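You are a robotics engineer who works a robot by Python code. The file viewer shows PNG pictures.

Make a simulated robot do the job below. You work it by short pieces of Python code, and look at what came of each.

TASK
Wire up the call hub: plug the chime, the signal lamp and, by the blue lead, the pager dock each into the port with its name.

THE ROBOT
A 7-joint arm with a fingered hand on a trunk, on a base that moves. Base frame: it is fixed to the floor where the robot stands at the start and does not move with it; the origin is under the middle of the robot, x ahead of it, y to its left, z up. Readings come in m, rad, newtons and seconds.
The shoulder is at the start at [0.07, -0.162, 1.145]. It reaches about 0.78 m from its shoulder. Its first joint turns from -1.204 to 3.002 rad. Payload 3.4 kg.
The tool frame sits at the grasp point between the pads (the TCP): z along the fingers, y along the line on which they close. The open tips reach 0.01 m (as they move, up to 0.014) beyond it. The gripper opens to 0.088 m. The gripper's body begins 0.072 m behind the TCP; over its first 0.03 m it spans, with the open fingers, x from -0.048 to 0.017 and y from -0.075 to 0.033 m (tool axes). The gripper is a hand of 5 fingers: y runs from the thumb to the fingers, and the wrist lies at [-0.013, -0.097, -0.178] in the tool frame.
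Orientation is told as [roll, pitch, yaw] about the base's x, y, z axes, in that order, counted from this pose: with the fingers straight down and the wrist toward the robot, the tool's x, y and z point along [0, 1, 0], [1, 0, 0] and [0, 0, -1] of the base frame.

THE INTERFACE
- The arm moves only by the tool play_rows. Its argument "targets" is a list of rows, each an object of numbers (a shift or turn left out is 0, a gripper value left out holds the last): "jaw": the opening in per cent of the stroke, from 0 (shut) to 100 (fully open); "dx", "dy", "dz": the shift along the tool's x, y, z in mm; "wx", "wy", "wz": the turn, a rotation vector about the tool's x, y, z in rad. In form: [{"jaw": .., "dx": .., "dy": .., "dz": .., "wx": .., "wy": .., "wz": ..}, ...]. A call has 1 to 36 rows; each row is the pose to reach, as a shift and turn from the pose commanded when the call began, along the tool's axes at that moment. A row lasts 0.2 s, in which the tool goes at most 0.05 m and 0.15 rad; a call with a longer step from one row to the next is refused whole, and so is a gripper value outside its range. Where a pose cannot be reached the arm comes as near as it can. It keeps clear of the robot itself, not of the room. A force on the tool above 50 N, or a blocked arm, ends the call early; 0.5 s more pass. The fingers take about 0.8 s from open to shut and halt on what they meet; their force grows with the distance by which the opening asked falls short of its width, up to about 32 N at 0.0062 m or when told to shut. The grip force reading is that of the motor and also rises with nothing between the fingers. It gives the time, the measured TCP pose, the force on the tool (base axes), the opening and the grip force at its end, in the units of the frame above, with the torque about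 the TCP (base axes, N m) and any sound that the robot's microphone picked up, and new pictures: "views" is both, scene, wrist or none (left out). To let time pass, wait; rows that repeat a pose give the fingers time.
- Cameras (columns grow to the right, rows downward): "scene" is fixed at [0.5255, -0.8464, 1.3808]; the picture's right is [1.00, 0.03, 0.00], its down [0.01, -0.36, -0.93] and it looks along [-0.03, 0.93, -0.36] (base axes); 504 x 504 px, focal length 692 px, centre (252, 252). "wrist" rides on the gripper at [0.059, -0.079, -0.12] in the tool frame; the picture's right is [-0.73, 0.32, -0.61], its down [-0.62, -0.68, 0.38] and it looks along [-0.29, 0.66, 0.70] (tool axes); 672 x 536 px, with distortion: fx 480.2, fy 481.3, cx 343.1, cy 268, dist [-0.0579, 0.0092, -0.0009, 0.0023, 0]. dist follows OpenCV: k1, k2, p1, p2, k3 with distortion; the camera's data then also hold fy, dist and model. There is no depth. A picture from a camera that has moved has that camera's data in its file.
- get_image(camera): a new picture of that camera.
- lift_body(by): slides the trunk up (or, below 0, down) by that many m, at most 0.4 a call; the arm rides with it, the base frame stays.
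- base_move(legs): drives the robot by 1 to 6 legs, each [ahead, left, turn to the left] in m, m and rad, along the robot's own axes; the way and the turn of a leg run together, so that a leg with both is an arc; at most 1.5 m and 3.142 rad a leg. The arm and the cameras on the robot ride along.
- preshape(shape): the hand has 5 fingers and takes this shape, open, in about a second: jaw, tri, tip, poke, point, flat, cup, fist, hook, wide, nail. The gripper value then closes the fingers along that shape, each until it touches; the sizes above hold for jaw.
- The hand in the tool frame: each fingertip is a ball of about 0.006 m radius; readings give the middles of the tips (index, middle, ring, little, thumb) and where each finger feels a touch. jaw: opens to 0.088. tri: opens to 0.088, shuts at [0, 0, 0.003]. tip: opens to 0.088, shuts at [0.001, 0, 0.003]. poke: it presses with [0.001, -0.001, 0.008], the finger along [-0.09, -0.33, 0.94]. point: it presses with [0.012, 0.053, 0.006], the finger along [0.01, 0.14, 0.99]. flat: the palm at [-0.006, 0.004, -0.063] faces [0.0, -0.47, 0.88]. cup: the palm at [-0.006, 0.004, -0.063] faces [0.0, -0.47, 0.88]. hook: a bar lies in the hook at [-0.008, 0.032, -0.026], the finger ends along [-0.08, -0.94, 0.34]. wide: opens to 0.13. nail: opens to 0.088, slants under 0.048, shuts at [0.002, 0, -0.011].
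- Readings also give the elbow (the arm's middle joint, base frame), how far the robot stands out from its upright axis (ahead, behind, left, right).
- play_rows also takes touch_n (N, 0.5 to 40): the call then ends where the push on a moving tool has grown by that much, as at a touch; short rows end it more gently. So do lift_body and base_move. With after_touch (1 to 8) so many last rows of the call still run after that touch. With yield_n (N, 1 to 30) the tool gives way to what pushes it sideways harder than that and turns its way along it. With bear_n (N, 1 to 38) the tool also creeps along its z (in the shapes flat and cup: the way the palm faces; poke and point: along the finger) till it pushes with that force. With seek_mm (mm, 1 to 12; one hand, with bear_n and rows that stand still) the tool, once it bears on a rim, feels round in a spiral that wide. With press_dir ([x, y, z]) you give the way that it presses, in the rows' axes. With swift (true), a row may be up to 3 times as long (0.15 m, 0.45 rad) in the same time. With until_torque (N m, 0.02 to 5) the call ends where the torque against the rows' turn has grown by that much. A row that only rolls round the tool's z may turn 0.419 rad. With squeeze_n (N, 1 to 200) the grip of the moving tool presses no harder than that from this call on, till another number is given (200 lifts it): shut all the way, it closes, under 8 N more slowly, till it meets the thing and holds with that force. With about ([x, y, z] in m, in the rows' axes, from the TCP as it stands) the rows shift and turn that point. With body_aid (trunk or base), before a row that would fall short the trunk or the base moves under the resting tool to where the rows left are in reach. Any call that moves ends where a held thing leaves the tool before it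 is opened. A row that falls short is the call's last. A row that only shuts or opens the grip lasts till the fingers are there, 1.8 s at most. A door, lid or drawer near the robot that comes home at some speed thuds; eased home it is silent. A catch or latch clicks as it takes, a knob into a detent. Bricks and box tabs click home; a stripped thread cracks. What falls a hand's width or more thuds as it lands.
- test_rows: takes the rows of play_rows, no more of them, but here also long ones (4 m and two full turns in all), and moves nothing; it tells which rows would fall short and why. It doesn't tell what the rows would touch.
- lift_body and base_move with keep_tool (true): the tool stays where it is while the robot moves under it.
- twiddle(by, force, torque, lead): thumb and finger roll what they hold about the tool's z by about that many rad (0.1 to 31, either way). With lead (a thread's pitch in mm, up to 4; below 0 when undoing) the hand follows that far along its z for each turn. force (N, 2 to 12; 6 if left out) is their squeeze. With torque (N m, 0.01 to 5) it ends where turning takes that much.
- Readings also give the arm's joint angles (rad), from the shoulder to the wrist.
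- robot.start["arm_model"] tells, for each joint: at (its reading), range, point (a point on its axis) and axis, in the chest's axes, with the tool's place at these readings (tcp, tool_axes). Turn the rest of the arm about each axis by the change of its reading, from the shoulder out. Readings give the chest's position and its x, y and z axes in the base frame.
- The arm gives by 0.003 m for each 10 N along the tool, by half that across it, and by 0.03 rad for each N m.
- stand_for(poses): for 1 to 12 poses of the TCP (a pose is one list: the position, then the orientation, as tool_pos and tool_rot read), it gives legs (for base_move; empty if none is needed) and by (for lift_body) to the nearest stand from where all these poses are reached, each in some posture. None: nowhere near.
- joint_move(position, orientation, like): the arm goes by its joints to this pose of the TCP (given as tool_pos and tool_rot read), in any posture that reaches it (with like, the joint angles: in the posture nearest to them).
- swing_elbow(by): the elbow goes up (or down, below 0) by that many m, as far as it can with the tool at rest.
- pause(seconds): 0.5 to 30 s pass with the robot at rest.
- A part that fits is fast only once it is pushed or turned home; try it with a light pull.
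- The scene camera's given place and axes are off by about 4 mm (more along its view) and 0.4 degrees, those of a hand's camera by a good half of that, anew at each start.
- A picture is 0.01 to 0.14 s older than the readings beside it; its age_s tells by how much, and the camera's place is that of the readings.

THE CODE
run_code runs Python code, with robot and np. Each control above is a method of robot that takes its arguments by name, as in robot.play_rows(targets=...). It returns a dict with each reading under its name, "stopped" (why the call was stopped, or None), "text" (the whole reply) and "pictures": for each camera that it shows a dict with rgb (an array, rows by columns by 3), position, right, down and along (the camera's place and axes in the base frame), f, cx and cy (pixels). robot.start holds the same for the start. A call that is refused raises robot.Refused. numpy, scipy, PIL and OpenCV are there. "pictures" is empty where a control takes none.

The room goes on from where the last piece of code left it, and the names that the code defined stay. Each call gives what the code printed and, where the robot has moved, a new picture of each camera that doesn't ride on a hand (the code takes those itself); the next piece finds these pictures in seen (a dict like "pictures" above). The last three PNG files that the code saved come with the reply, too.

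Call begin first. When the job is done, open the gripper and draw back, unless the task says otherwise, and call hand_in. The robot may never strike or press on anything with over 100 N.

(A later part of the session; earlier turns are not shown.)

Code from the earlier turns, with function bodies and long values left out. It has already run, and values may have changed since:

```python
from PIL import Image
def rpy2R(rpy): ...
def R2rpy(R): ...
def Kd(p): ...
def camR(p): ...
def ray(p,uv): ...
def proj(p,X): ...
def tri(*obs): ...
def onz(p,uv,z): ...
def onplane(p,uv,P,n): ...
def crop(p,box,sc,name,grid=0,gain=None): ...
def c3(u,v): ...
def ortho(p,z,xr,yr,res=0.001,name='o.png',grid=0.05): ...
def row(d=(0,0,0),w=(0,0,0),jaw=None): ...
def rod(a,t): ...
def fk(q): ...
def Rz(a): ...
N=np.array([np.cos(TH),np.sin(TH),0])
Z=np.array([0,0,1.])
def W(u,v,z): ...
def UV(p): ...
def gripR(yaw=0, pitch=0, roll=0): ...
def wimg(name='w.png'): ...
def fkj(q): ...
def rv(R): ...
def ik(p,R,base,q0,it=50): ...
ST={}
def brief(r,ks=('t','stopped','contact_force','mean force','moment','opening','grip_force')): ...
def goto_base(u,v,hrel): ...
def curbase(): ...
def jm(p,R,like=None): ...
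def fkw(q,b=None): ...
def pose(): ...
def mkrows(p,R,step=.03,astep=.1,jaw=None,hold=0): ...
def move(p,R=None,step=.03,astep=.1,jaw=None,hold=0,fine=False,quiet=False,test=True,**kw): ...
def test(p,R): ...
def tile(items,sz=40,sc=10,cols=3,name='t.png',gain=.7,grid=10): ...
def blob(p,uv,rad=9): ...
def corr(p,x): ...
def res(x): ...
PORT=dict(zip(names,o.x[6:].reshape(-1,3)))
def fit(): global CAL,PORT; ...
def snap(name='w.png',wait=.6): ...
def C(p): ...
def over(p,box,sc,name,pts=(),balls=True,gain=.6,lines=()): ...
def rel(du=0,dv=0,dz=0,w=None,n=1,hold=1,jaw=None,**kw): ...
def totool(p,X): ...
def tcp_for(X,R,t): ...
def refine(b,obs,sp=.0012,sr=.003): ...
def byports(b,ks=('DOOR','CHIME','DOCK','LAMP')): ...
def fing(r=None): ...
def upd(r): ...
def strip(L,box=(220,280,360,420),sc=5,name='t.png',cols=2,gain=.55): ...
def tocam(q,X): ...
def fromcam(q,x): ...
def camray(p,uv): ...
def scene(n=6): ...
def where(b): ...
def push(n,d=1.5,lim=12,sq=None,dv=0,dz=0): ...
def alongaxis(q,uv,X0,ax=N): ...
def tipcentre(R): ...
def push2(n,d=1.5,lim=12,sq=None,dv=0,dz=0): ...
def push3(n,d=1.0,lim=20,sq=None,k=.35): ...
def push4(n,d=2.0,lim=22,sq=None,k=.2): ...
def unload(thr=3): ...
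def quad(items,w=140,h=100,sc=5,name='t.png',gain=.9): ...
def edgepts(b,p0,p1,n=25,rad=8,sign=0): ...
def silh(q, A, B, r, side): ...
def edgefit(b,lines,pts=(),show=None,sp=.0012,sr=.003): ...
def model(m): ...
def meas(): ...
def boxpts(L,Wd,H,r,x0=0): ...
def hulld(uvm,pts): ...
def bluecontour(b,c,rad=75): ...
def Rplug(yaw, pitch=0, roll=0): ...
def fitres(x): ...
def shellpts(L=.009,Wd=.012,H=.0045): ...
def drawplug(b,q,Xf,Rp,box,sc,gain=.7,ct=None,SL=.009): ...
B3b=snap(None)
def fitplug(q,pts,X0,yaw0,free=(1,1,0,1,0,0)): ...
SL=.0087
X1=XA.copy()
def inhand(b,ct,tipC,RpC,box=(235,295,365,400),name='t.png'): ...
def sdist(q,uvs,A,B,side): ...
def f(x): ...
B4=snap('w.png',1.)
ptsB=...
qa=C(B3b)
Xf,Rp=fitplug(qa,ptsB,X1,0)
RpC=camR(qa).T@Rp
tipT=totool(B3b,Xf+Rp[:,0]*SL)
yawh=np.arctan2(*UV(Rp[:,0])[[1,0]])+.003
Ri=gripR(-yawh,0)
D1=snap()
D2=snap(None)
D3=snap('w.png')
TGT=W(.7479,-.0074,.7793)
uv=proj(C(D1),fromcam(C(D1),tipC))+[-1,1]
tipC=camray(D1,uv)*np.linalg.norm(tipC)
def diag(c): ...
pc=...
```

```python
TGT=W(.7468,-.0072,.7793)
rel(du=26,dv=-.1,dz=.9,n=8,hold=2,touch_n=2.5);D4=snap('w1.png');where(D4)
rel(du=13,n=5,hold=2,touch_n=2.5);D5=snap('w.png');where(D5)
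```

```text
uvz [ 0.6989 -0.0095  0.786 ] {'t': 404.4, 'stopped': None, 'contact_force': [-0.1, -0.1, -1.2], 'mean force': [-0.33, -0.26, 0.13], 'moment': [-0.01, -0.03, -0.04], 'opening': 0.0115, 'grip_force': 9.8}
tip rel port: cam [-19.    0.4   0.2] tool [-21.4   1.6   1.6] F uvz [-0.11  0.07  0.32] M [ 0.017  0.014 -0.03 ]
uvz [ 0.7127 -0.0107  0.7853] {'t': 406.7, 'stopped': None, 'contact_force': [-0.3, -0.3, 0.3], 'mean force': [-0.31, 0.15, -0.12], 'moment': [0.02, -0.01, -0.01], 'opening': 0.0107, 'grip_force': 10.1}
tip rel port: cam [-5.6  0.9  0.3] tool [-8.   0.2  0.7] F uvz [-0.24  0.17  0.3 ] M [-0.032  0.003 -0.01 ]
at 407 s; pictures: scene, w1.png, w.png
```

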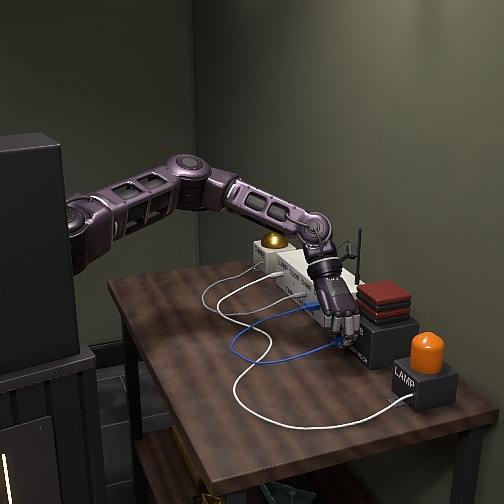

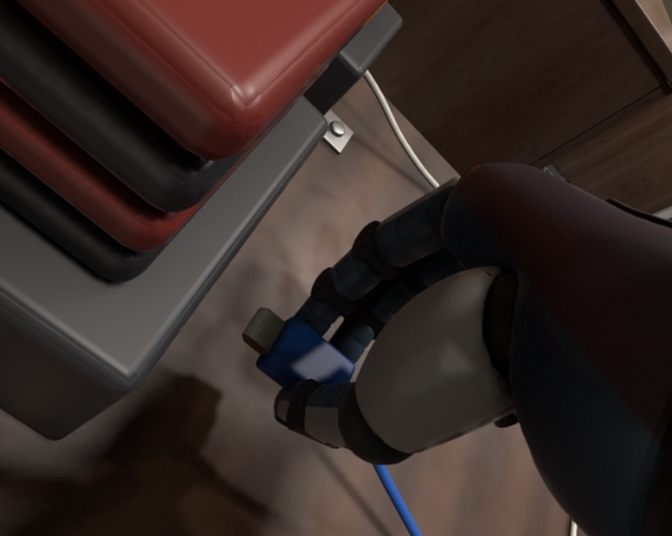

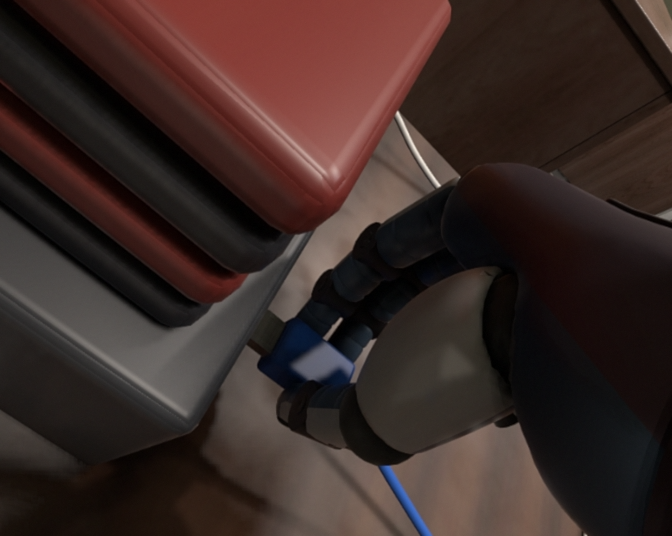

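```python
r=rel(du=13,dv=-.6,dz=-.3,n=20,hold=0,touch_n=2.5);D6=snap(None);where(D6);fing()
L=push4(3,d=1.2,lim=5.5,k=.35);D7=snap('w.png');where(D7);fing();strip([D5,D6,D7],box=(240,290,380,430),sc=4,gain=.55,cols=3)
```

```text
uvz [ 0.7214 -0.0098  0.7853] {'t': 411.0, 'stopped': "stopped in row 16: the force on the tool changed by as much as was asked; the commanded pose now lies on the row's line, as far along as the tool got", 'contact_force': [-1.0, 0.7, 0.1], 'moment': [0.01, -0.01, 0.0], 'opening': 0.0105, 'grip_force': 9.5}
tip rel port: cam [ 2.6  0.3 -1. ] tool [0.8 1.1 0.6] F uvz [0.05 1.02 0.1 ] M [ 0.018 -0.008 -0.01 ]
tips [[8.6, 9.6, 2.9], [-8.4, 9.8, 2.2], [0.1, -15.9, 2.8]] touch [[8.4, 6.5, 4.0], [-8.6, 5.7, 2.3], None, None, [-0.4, -11.6, 2.9]] open 0.0117 grip 9.7
[ 0.7219 -0.0098  0.7855] F [-2.1  0.9 -0.5] grip 9.5 [] 
[ 0.7227 -0.0095  0.7846] F [-3.4  0.6  0.1] grip 10.7 [] 
[ 0.7234 -0.0099  0.7853] F [-4.7 -0.3 -0.1] grip 10.1 [] 
tip rel port: cam [5.  0.4 0.8] tool [2.7 0.9 0.7] F uvz [-4.98 -0.1   0.05] M [0.008 0.018 0.01 ]
tips [[7.3, 10.0, 1.9], [-8.4, 9.8, 2.2], [-0.9, -15.2, 3.0]] touch [[8.0, 5.7, 2.8], [-7.5, 5.8, 2.4], None, None, [-0.7, -12.0, 2.2]] open 0.0117 grip 10.1
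at 415 s; pictures: scene, w.png, t.png
```

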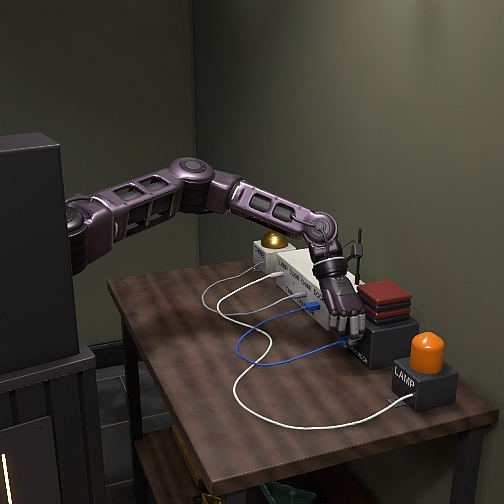

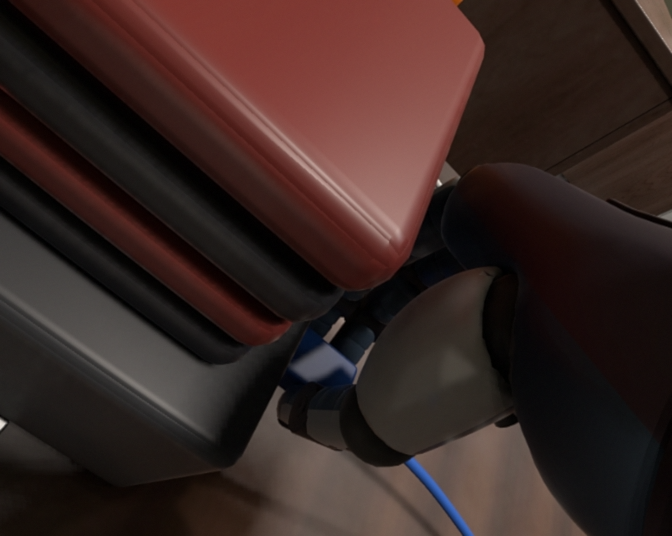

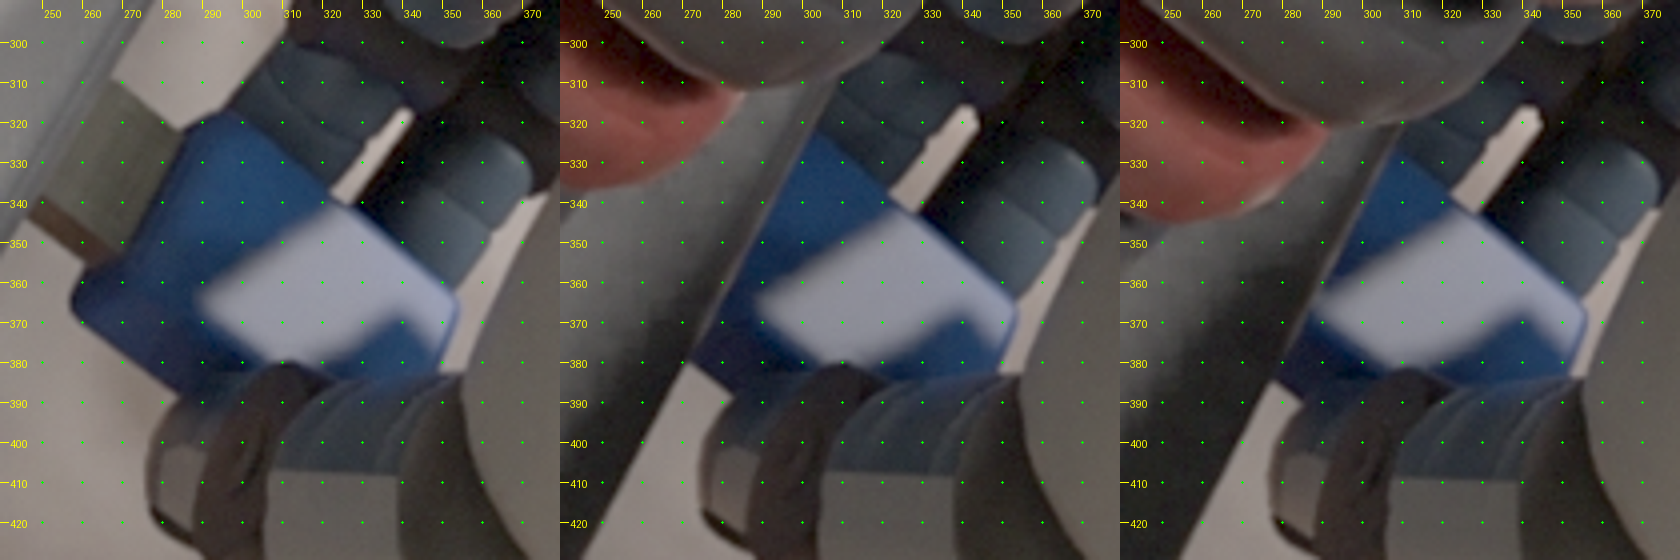

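```python
r=upd(robot.play_rows(targets=[row(jaw=0)]*4,squeeze_n=22));fing();print(UV(r['mean force']),UV(r['tool_pos']))
L=push4(8,d=1.8,lim=14.5,k=.25);b=snap('w.png');where(b);fing();strip(L,box=(290,300,410,410),sc=3,cols=4)
```

```text
tips [[6.8, 10.2, 3.2], [-9.1, 9.2, 3.3], [-0.3, -14.8, 3.8]] touch [[6.8, 6.5, 2.5], [-9.0, 5.8, 3.3], None, None, [0.0, -12.5, 3.4]] open 0.0093 grip 22.2
[-4.304   0.8056  0.48  ] [ 0.724  -0.01    0.7866]
[ 0.7252 -0.0099  0.787 ] F [-7.3  0.4  0.6] grip 22.4 [] 
[ 0.7252 -0.0107  0.7861] F [-8.5 -0.5  0.1] grip 21.6 [] 
[ 0.7258 -0.0106  0.7867] F [-10.5  -1.7   0.3] grip 22.3 [] 
[ 0.7276 -0.0109  0.786 ] F [-10.6  -0.8  -0.1] grip 21.7 [] 
[ 0.7296 -0.0108  0.7857] F [-12.   -0.8  -0.2] grip 22.0 ['heard: snap'] 
[ 0.73   -0.0105  0.7859] F [-16.7  -0.1  -1.1] grip 21.7 [] 
tip rel port: cam [10.9 -0.4 -0. ] tool [9.5 0.  1.5] F uvz [-17.48  -0.08  -0.39] M [ 0.087 -0.354 -0.28 ]
tips [[7.0, 8.7, 3.3], [-10.9, 8.7, 3.4], [-1.5, -16.2, 3.4]] touch [[14.0, 25.3, -30.1], [-11.6, 4.7, 3.7], None, None, [-0.8, -12.3, 2.9]] open 0.0087 grip 22.1
at 423 s; pictures: scene, w.png, t.png
```

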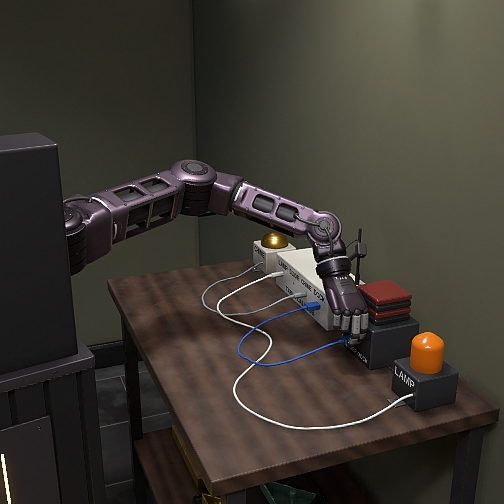

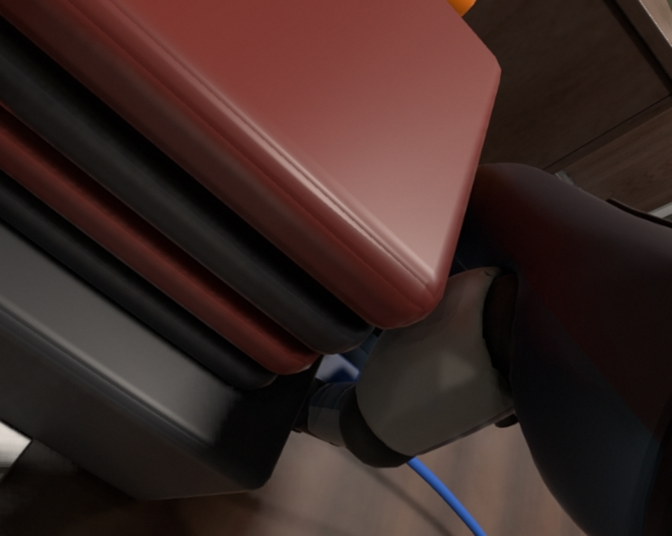

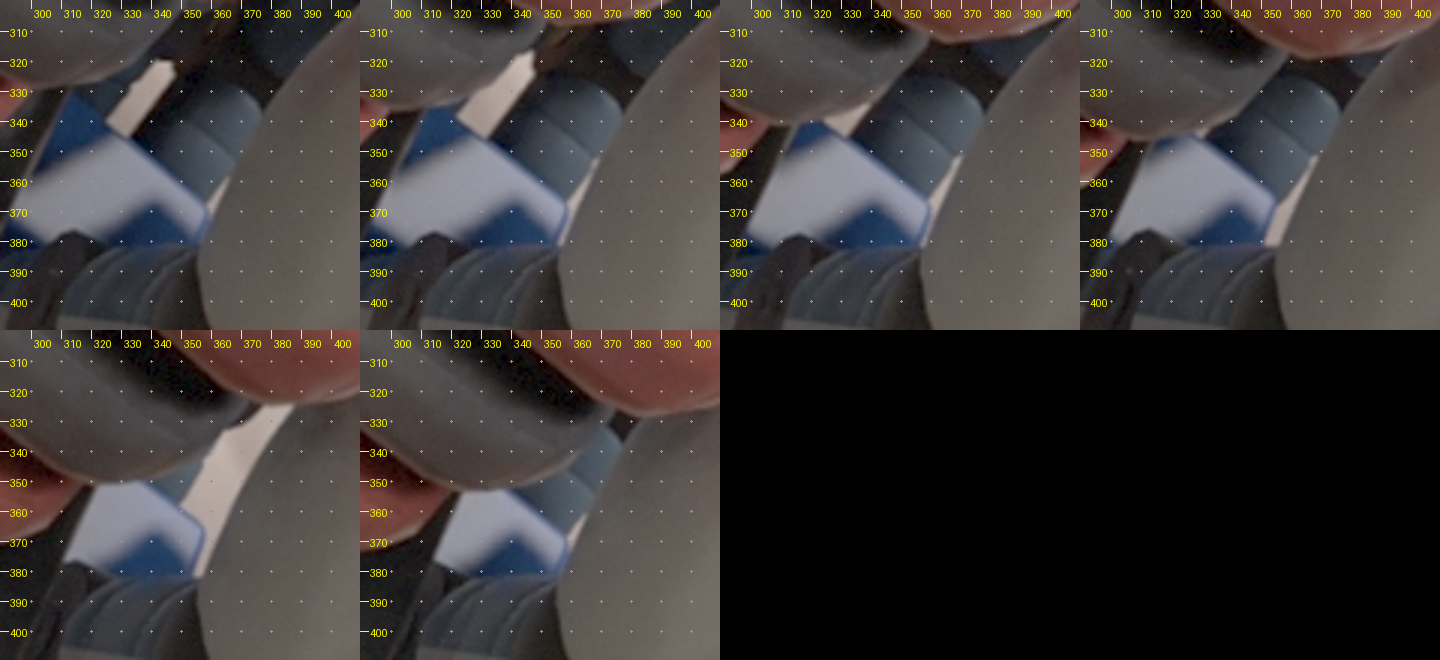

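```python
unload(2);fing()
r=upd(robot.play_rows(targets=[row(jaw=33)]*2));brief(r)
rel(du=-12,dz=12,n=4,hold=0);rel(du=-12,dz=14,n=3,hold=0)
move(W(.69,.0,.815),gripR(0,.2),hold=2,step=.012)
F1=snap();over(F1,(120,230,290,370),7,'t.png',[TGT],balls=False,gain=.6)
```

```text
[-2.5 -0.  -0.1] [-15.4  -0.9   0.4] [ 0.7295 -0.0109  0.7857]
[-2.5 -0.1  0.1] [-3.   2.1  1.2] [ 0.7305 -0.0099  0.7859]
[-0.9  0.3  0.2] [-1.   0.7  1.4] [ 0.7303 -0.0096  0.7858]
tips [[5.7, 8.8, 3.4], [-12.5, 8.3, 2.6], [-1.5, -16.2, 3.4]] touch [[5.6, 6.0, 3.2], [-12.2, 5.2, 3.4], None, None, [-0.4, -11.9, 3.4]] open 0.0093 grip 22.2
uvz [ 0.7298 -0.0099  0.7854] {'t': 427.3, 'stopped': None, 'contact_force': [-2.6, -0.5, -1.3], 'mean force': [-1.86, -0.13, 0.39], 'moment': [0.01, -0.1, -0.06], 'opening': 0.0323, 'grip_force': 0.1}
uvz [ 0.7179 -0.0089  0.7984] {'t': 428.5, 'stopped': None, 'contact_force': [-0.2, 0.0, -0.7], 'moment': [0.02, 0.02, 0.03], 'opening': 0.0309, 'grip_force': 0.0}
uvz [ 0.7071 -0.0073  0.8099] {'t': 429.5, 'stopped': None, 'contact_force': [0.3, -0.4, 0.5], 'moment': [0.0, -0.02, -0.01], 'opening': 0.0309, 'grip_force': 0.0}
at [ 0.6896 -0.001   0.816 ] err mm [-0.4 -1.   1. ] ang [-0.005 -0.01   0.006] q [1.906, 0.895, 1.599, 1.798, -2.121, -0.639, 0.967] F [0.21, -0.14, -0.02] stop None
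at 431 s; pictures: scene, w.png, t.png
```

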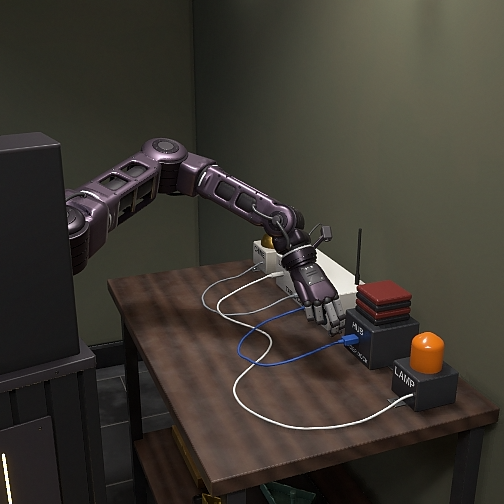

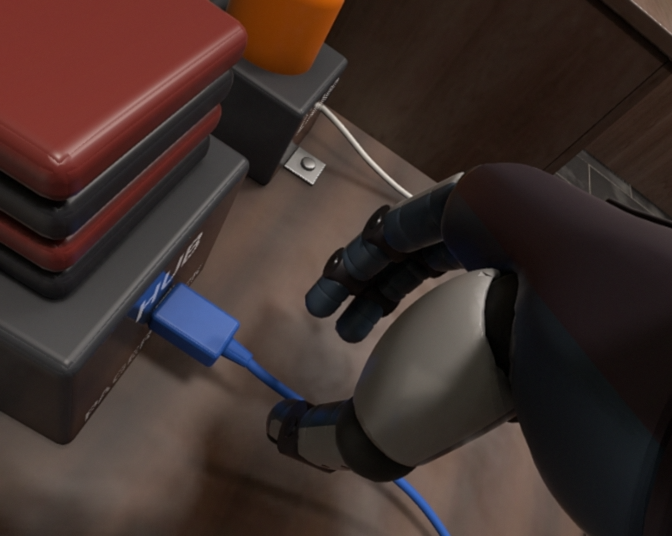

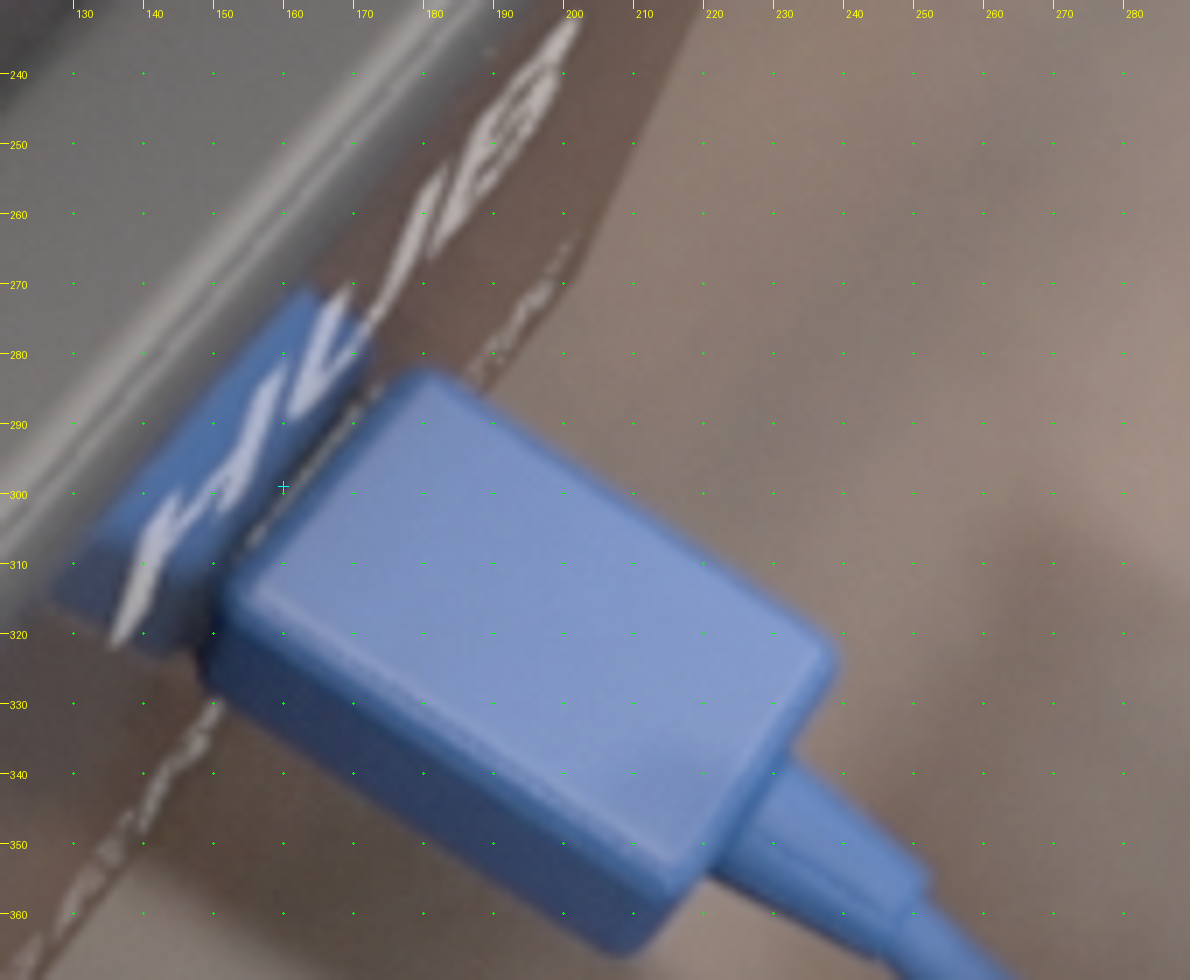

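```python
print(UV(C(F1)['position']))
p0,R_=pose();du=.7462-UV(C(F1)['position'])[0]
move(p0+N*du,R_,hold=2,step=.006);F2=snap();print(UV(C(F2)['position']))
uv=proj(C(F2),TGT);crop(F2,(uv[0]-45,uv[1]-50,uv[0]+95,uv[1]+80),8,'t.png',10,.6)
```

```text
[0.7214 0.0783 0.9412]
at [ 0.7149 -0.002   0.8187] err mm [ 0.5 -1.   2.3] ang [0. 0. 0.] q [1.862, 0.951, 1.593, 1.67, -2.15, -0.714, 1.028] F [0.05, 0.2, 0.11] stop None
[0.7477 0.0763 0.9433]
at 433 s; pictures: scene, w.png, t.png
```

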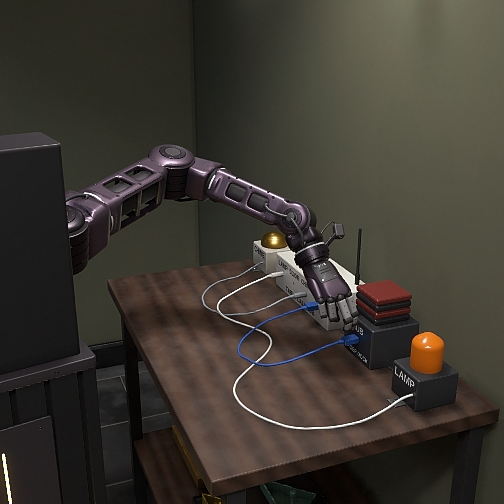

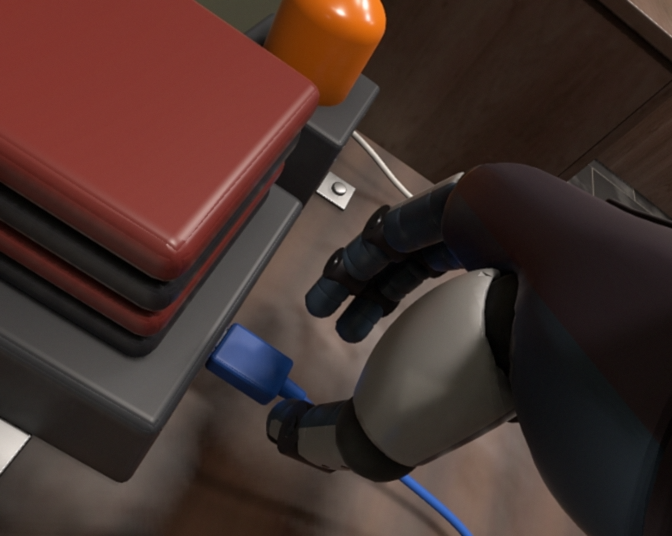

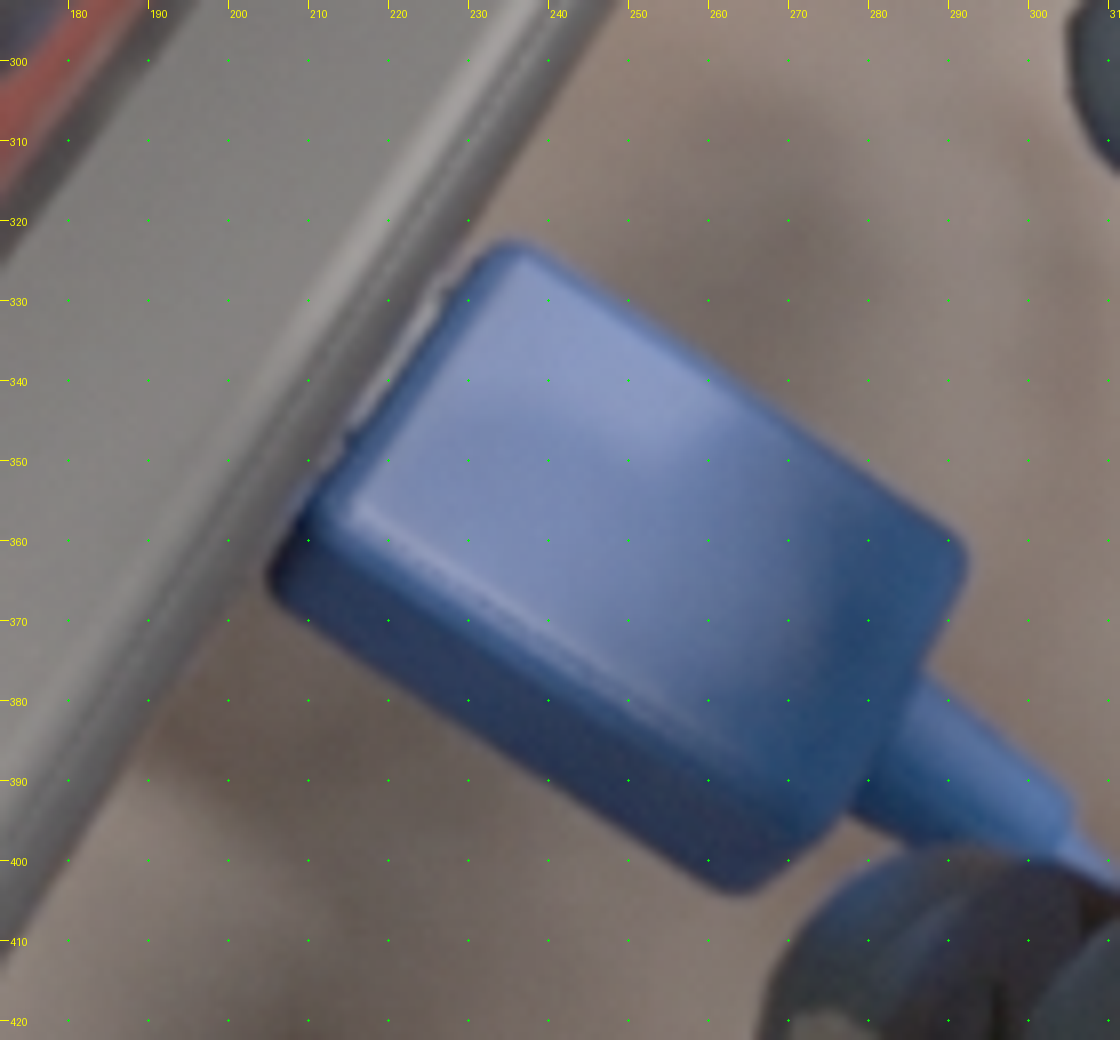

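```python
Rp=gripR(-.02,0.12);g=W(.7255,-.0102,.7848)
move(g+Z*.02-N*.004,Rp,hold=1,step=.008,jaw=35)
move(g,Rp,hold=2,step=.005,touch_n=3)
F2=snap(None)
r=upd(robot.play_rows(targets=[row(jaw=0)]*3,squeeze_n=7));fing();print(UV(r['mean force']),UV(r['tool_pos']))
F3=snap(None);fing();print(UV(ST['mean force']));strip([F2,F3],box=(240,290,400,440),sc=4)
```

```text
at [ 0.72   -0.0098  0.8042] err mm [-1.5  0.4 -0.6] ang [ 0.003  0.001 -0.002] q [1.819, 1.031, 1.628, 1.546, -2.215, -0.817, 1.086] F [0.2, 1.0, -0.2] stop None
at [ 0.7265 -0.0105  0.7836] err mm [ 1.  -0.3 -1.2] ang [ 0.004 -0.001 -0.002] q [1.775, 1.061, 1.703, 1.503, -2.229, -0.791, 1.131] F [0.12, 0.04, 0.04] stop None
tips [[6.8, 9.5, 3.9], [-6.8, 10.0, 3.3], [-0.1, -17.7, 1.8]] touch [[7.1, 6.5, 2.3], [-7.1, 6.1, 2.7], None, None, [0.3, -12.0, 2.4]] open 0.0145 grip 6.9
[-0.0704  0.1394  0.09  ] [ 0.7267 -0.01    0.7834]
tips [[6.8, 9.5, 3.9], [-8.0, 9.9, 3.1], [-0.1, -17.7, 1.8]] touch [[7.4, 6.2, 3.2], [-7.9, 6.8, 1.8], None, None, [-0.4, -12.4, 2.0]] open 0.0146 grip 6.8
[ 0.8121  0.5421 -0.23  ]
at 439 s; pictures: scene, t.png
```

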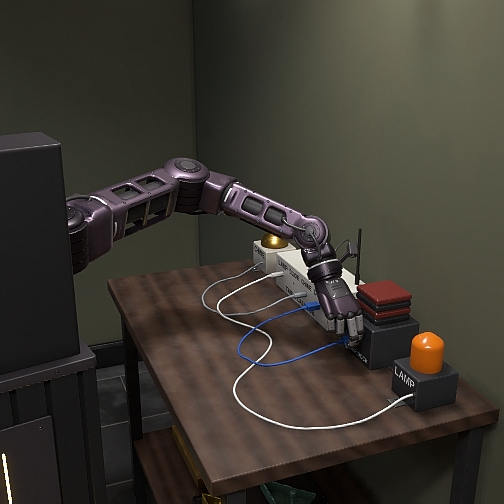

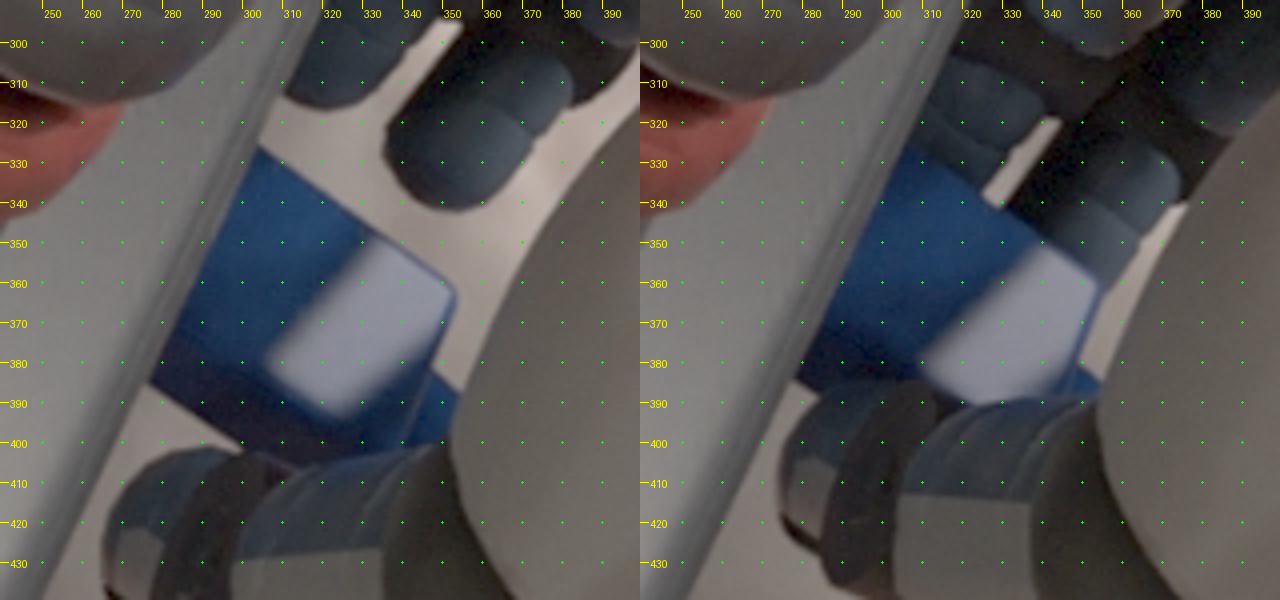

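```python
r=upd(robot.play_rows(targets=[row(jaw=0)]*4,squeeze_n=24));fing()
L=push4(7,d=1.8,lim=16.5,k=.25);fing()
unload(3)
r=upd(robot.play_rows(targets=[row(jaw=34)]*2));brief(r)
rel(du=-8,dz=16,n=4,hold=0)
move(W(.7135,-.002,.8175),gripR(0,.2),hold=2,step=.008);F2=snap();print(UV(C(F2)['position']))
uv=proj(C(F2),TGT);crop(F2,(uv[0]-45,uv[1]-50,uv[0]+95,uv[1]+80),8,'t.png',10,.6)
```

```text
tips [[10.2, 8.6, 2.2], [-5.0, 10.7, 1.9], [0.7, -15.0, 1.7]] touch [[9.3, 5.6, 3.8], [-4.5, 7.4, 3.0], None, None, [0.2, -11.6, 2.9]] open 0.0092 grip 23.8
[ 0.7248 -0.0105  0.7831] F [-5.4 -1.6  1. ] grip 23.9 [] 
[ 0.7273 -0.0113  0.7827] F [-6.4  0.1  0.4] grip 24.4 [] 
[ 0.7273 -0.0114  0.7839] F [-10.8  -0.9   0.1] grip 24.3 [] 
[ 0.729  -0.0106  0.7843] F [-10.9  -0.2   0.8] grip 23.7 [] 
[ 0.7329 -0.0112  0.7847] F [-13.5  -0.6  -0.1] grip 24.8 [] 
[ 0.7333 -0.0115  0.7844] F [-13.7  -0.9   1.1] grip 24.5 [] 
[ 0.733  -0.0116  0.7848] F [-18.2   0.8  -0.4] grip 23.8 [] 
tips [[6.2, 6.5, 3.7], [-10.1, 7.9, 3.0], [-5.0, -16.3, 2.1]] touch [[6.1, 4.6, 3.7], [-9.7, 5.5, 3.2], None, None, [-5.0, -12.5, 2.1]] open 0.0101 grip 23.8
[-2.5  0.1 -0.1] [-14.1   1.    0.4] [ 0.7326 -0.0117  0.7848]
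[-2.5  0.1  0.1] [-6.4 -0.2  0.2] [ 0.7323 -0.0116  0.7846]
[-1.9 -0.   0. ] [-0.9 -1.3 -0. ] [ 0.7319 -0.0112  0.785 ]
uvz [ 0.732  -0.0107  0.7853] {'t': 451.3, 'stopped': None, 'contact_force': [0.3, 0.1, 0.3], 'mean force': [-0.17, -0.49, -0.26], 'moment': [0.03, -0.02, 0.0], 'opening': 0.0315, 'grip_force': 0.0}
uvz [ 0.7239 -0.0114  0.8011] {'t': 452.4, 'stopped': None, 'contact_force': [0.1, -0.2, -0.1], 'moment': [-0.01, 0.03, -0.04], 'opening': 0.0315, 'grip_force': 0.0}
at [ 0.712  -0.0021  0.8162] err mm [-1.5 -0.1 -1.3] ang [ 0.001  0.004 -0.004] q [1.878, 0.956, 1.581, 1.667, -2.162, -0.726, 1.035] F [0.13, -0.24, -0.25] stop None
[0.7479 0.0753 0.942 ]
at 454 s; pictures: scene, w.png, t.png
```

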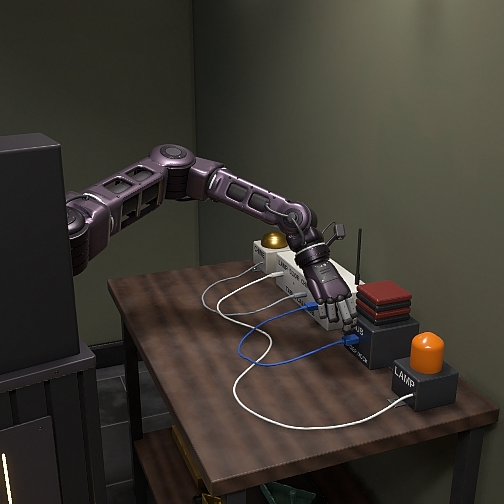

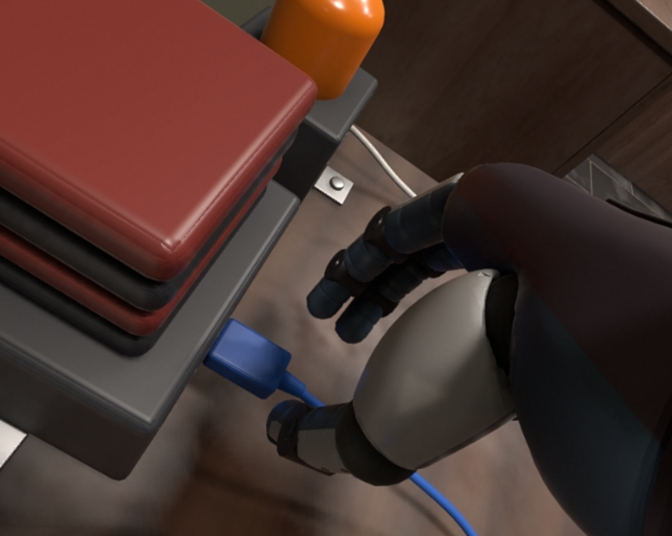

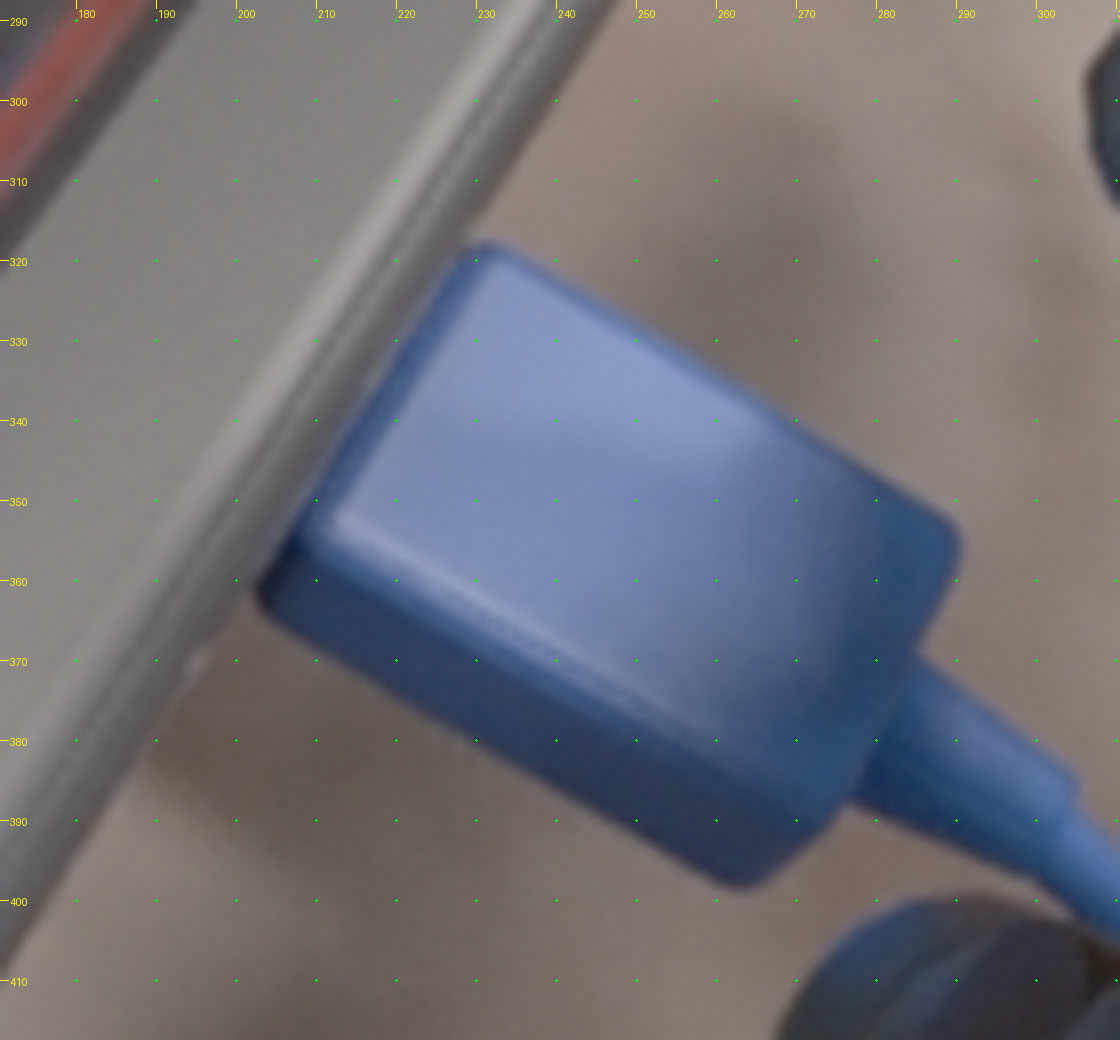

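```python
move(W(.68,.0,.85),gripR(0,.2),quiet=True)
move(W(.68,.17,.85),gripR(0,.2),quiet=True)
move(W(.7125,.175,.825),gripR(0,.2),hold=2,step=.01,touch_n=4);G1=snap('w1.png');print(UV(C(G1)['position']))
test(W(.7125,.29,.825),gripR(0,.2))
ims=[]
for k in ('DOCK','CHIME'):
    uv=proj(C(G1),PORT[k]);ims.append(np.array(crop(G1,(uv[0]-35,uv[1]-45,uv[0]+85,uv[1]+65),6,None,10,.8)))
Image.fromarray(np.hstack(ims)).save('t.png')
```

```text
at [0.7153 0.1727 0.8238] err mm [ 2.8 -2.3 -1.2] ang [-0.002 -0.002 -0.004] q [1.644, 0.679, 1.66, 1.419, -2.262, -1.108, 1.487] F [0.25, -0.13, -0.38] stop None
[0.7505 0.2501 0.9489]
every row is in reach
fingertips at the last pose, as now bent (base frame): [[0.553, 0.532, 0.824], [0.541, 0.526, 0.821], [0.509, 0.542, 0.867], [0.499, 0.539, 0.871], [0.53, 0.568, 0.824]]
at 460 s; pictures: scene, w1.png, t.png
```

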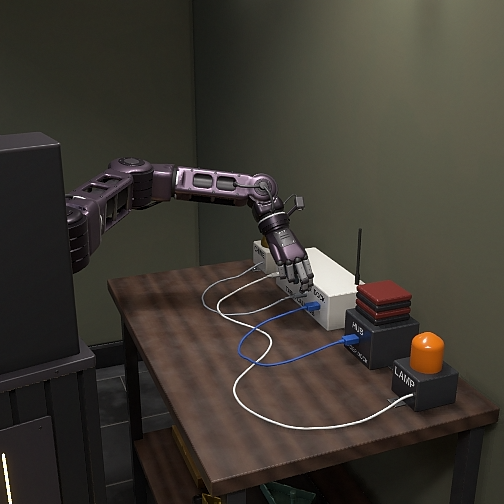

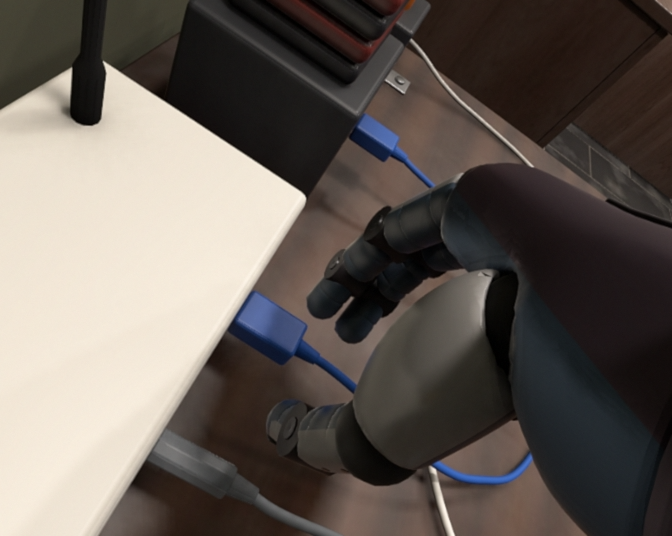

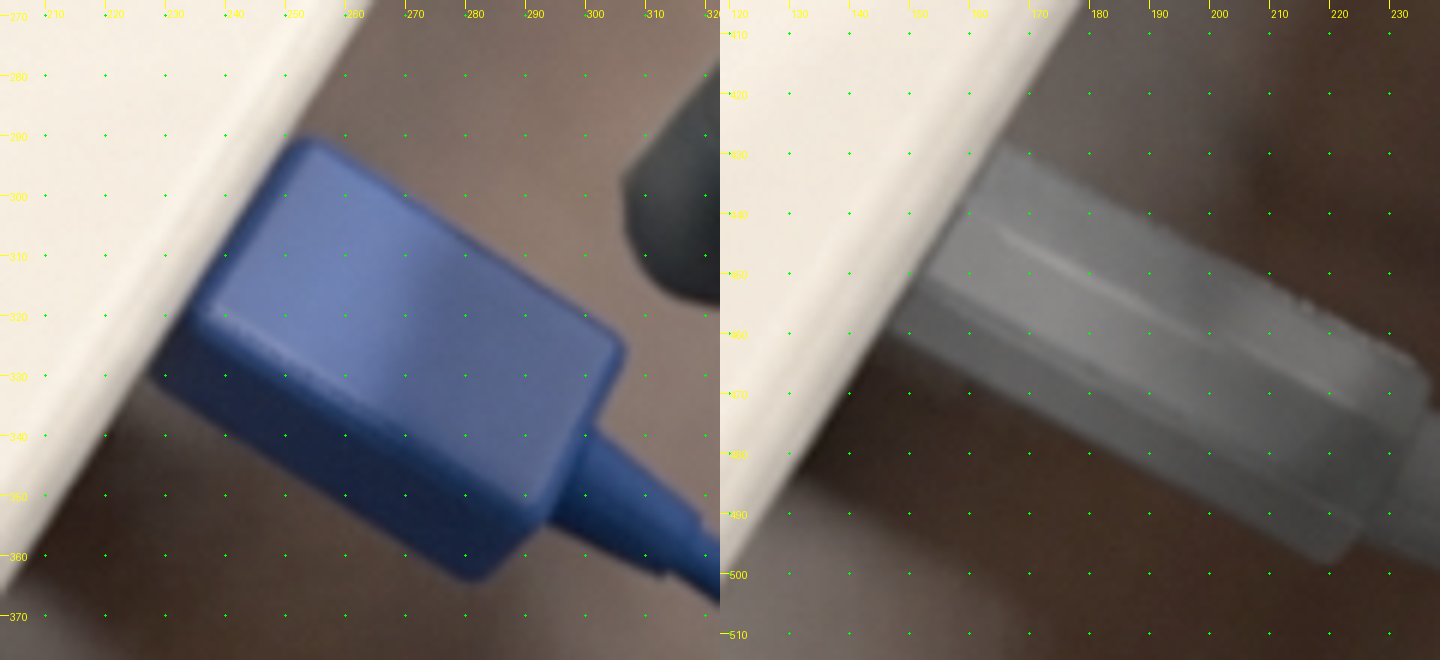

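```python
rel(du=-4,n=2,hold=2);G1=snap(None);print(UV(C(G1)['position']))
move(W(.7105,.295,.83),gripR(0,.2),hold=2,step=.012,touch_n=4);G2=snap('w1.png');print(UV(C(G2)['position']))
ims=[]
for b,k in ((G1,'DOCK'),(G1,'CHIME'),(G2,'LAMP'),(G2,'CHIME')):
    uv=proj(C(b),PORT[k]);ims.append(np.array(crop(b,(uv[0]-30,uv[1]-40,uv[0]+70,uv[1]+50),7,None,10,.9)))
Image.fromarray(np.vstack([np.hstack(ims[:2]),np.hstack(ims[2:])])).save('t.png')
```

```text
uvz [0.7131 0.1725 0.8229] {'t': 460.8, 'stopped': None, 'contact_force': [-0.3, 0.3, 1.0], 'mean force': [-0.06, 0.41, -0.09], 'moment': [-0.01, 0.01, -0.01], 'opening': 0.0315, 'grip_force': 0.0}
[0.7473 0.2503 0.9498]
at [0.7067 0.2943 0.8315] err mm [-3.8 -0.7  1.5] ang [0.002 0.003 0.   ] q [1.672, 0.641, 1.686, 1.023, -2.405, -1.389, 1.838] F [-0.29, 0.18, 0.04] stop None
[0.7422 0.3718 0.9583]
at 467 s; pictures: scene, w1.png, t.png
```

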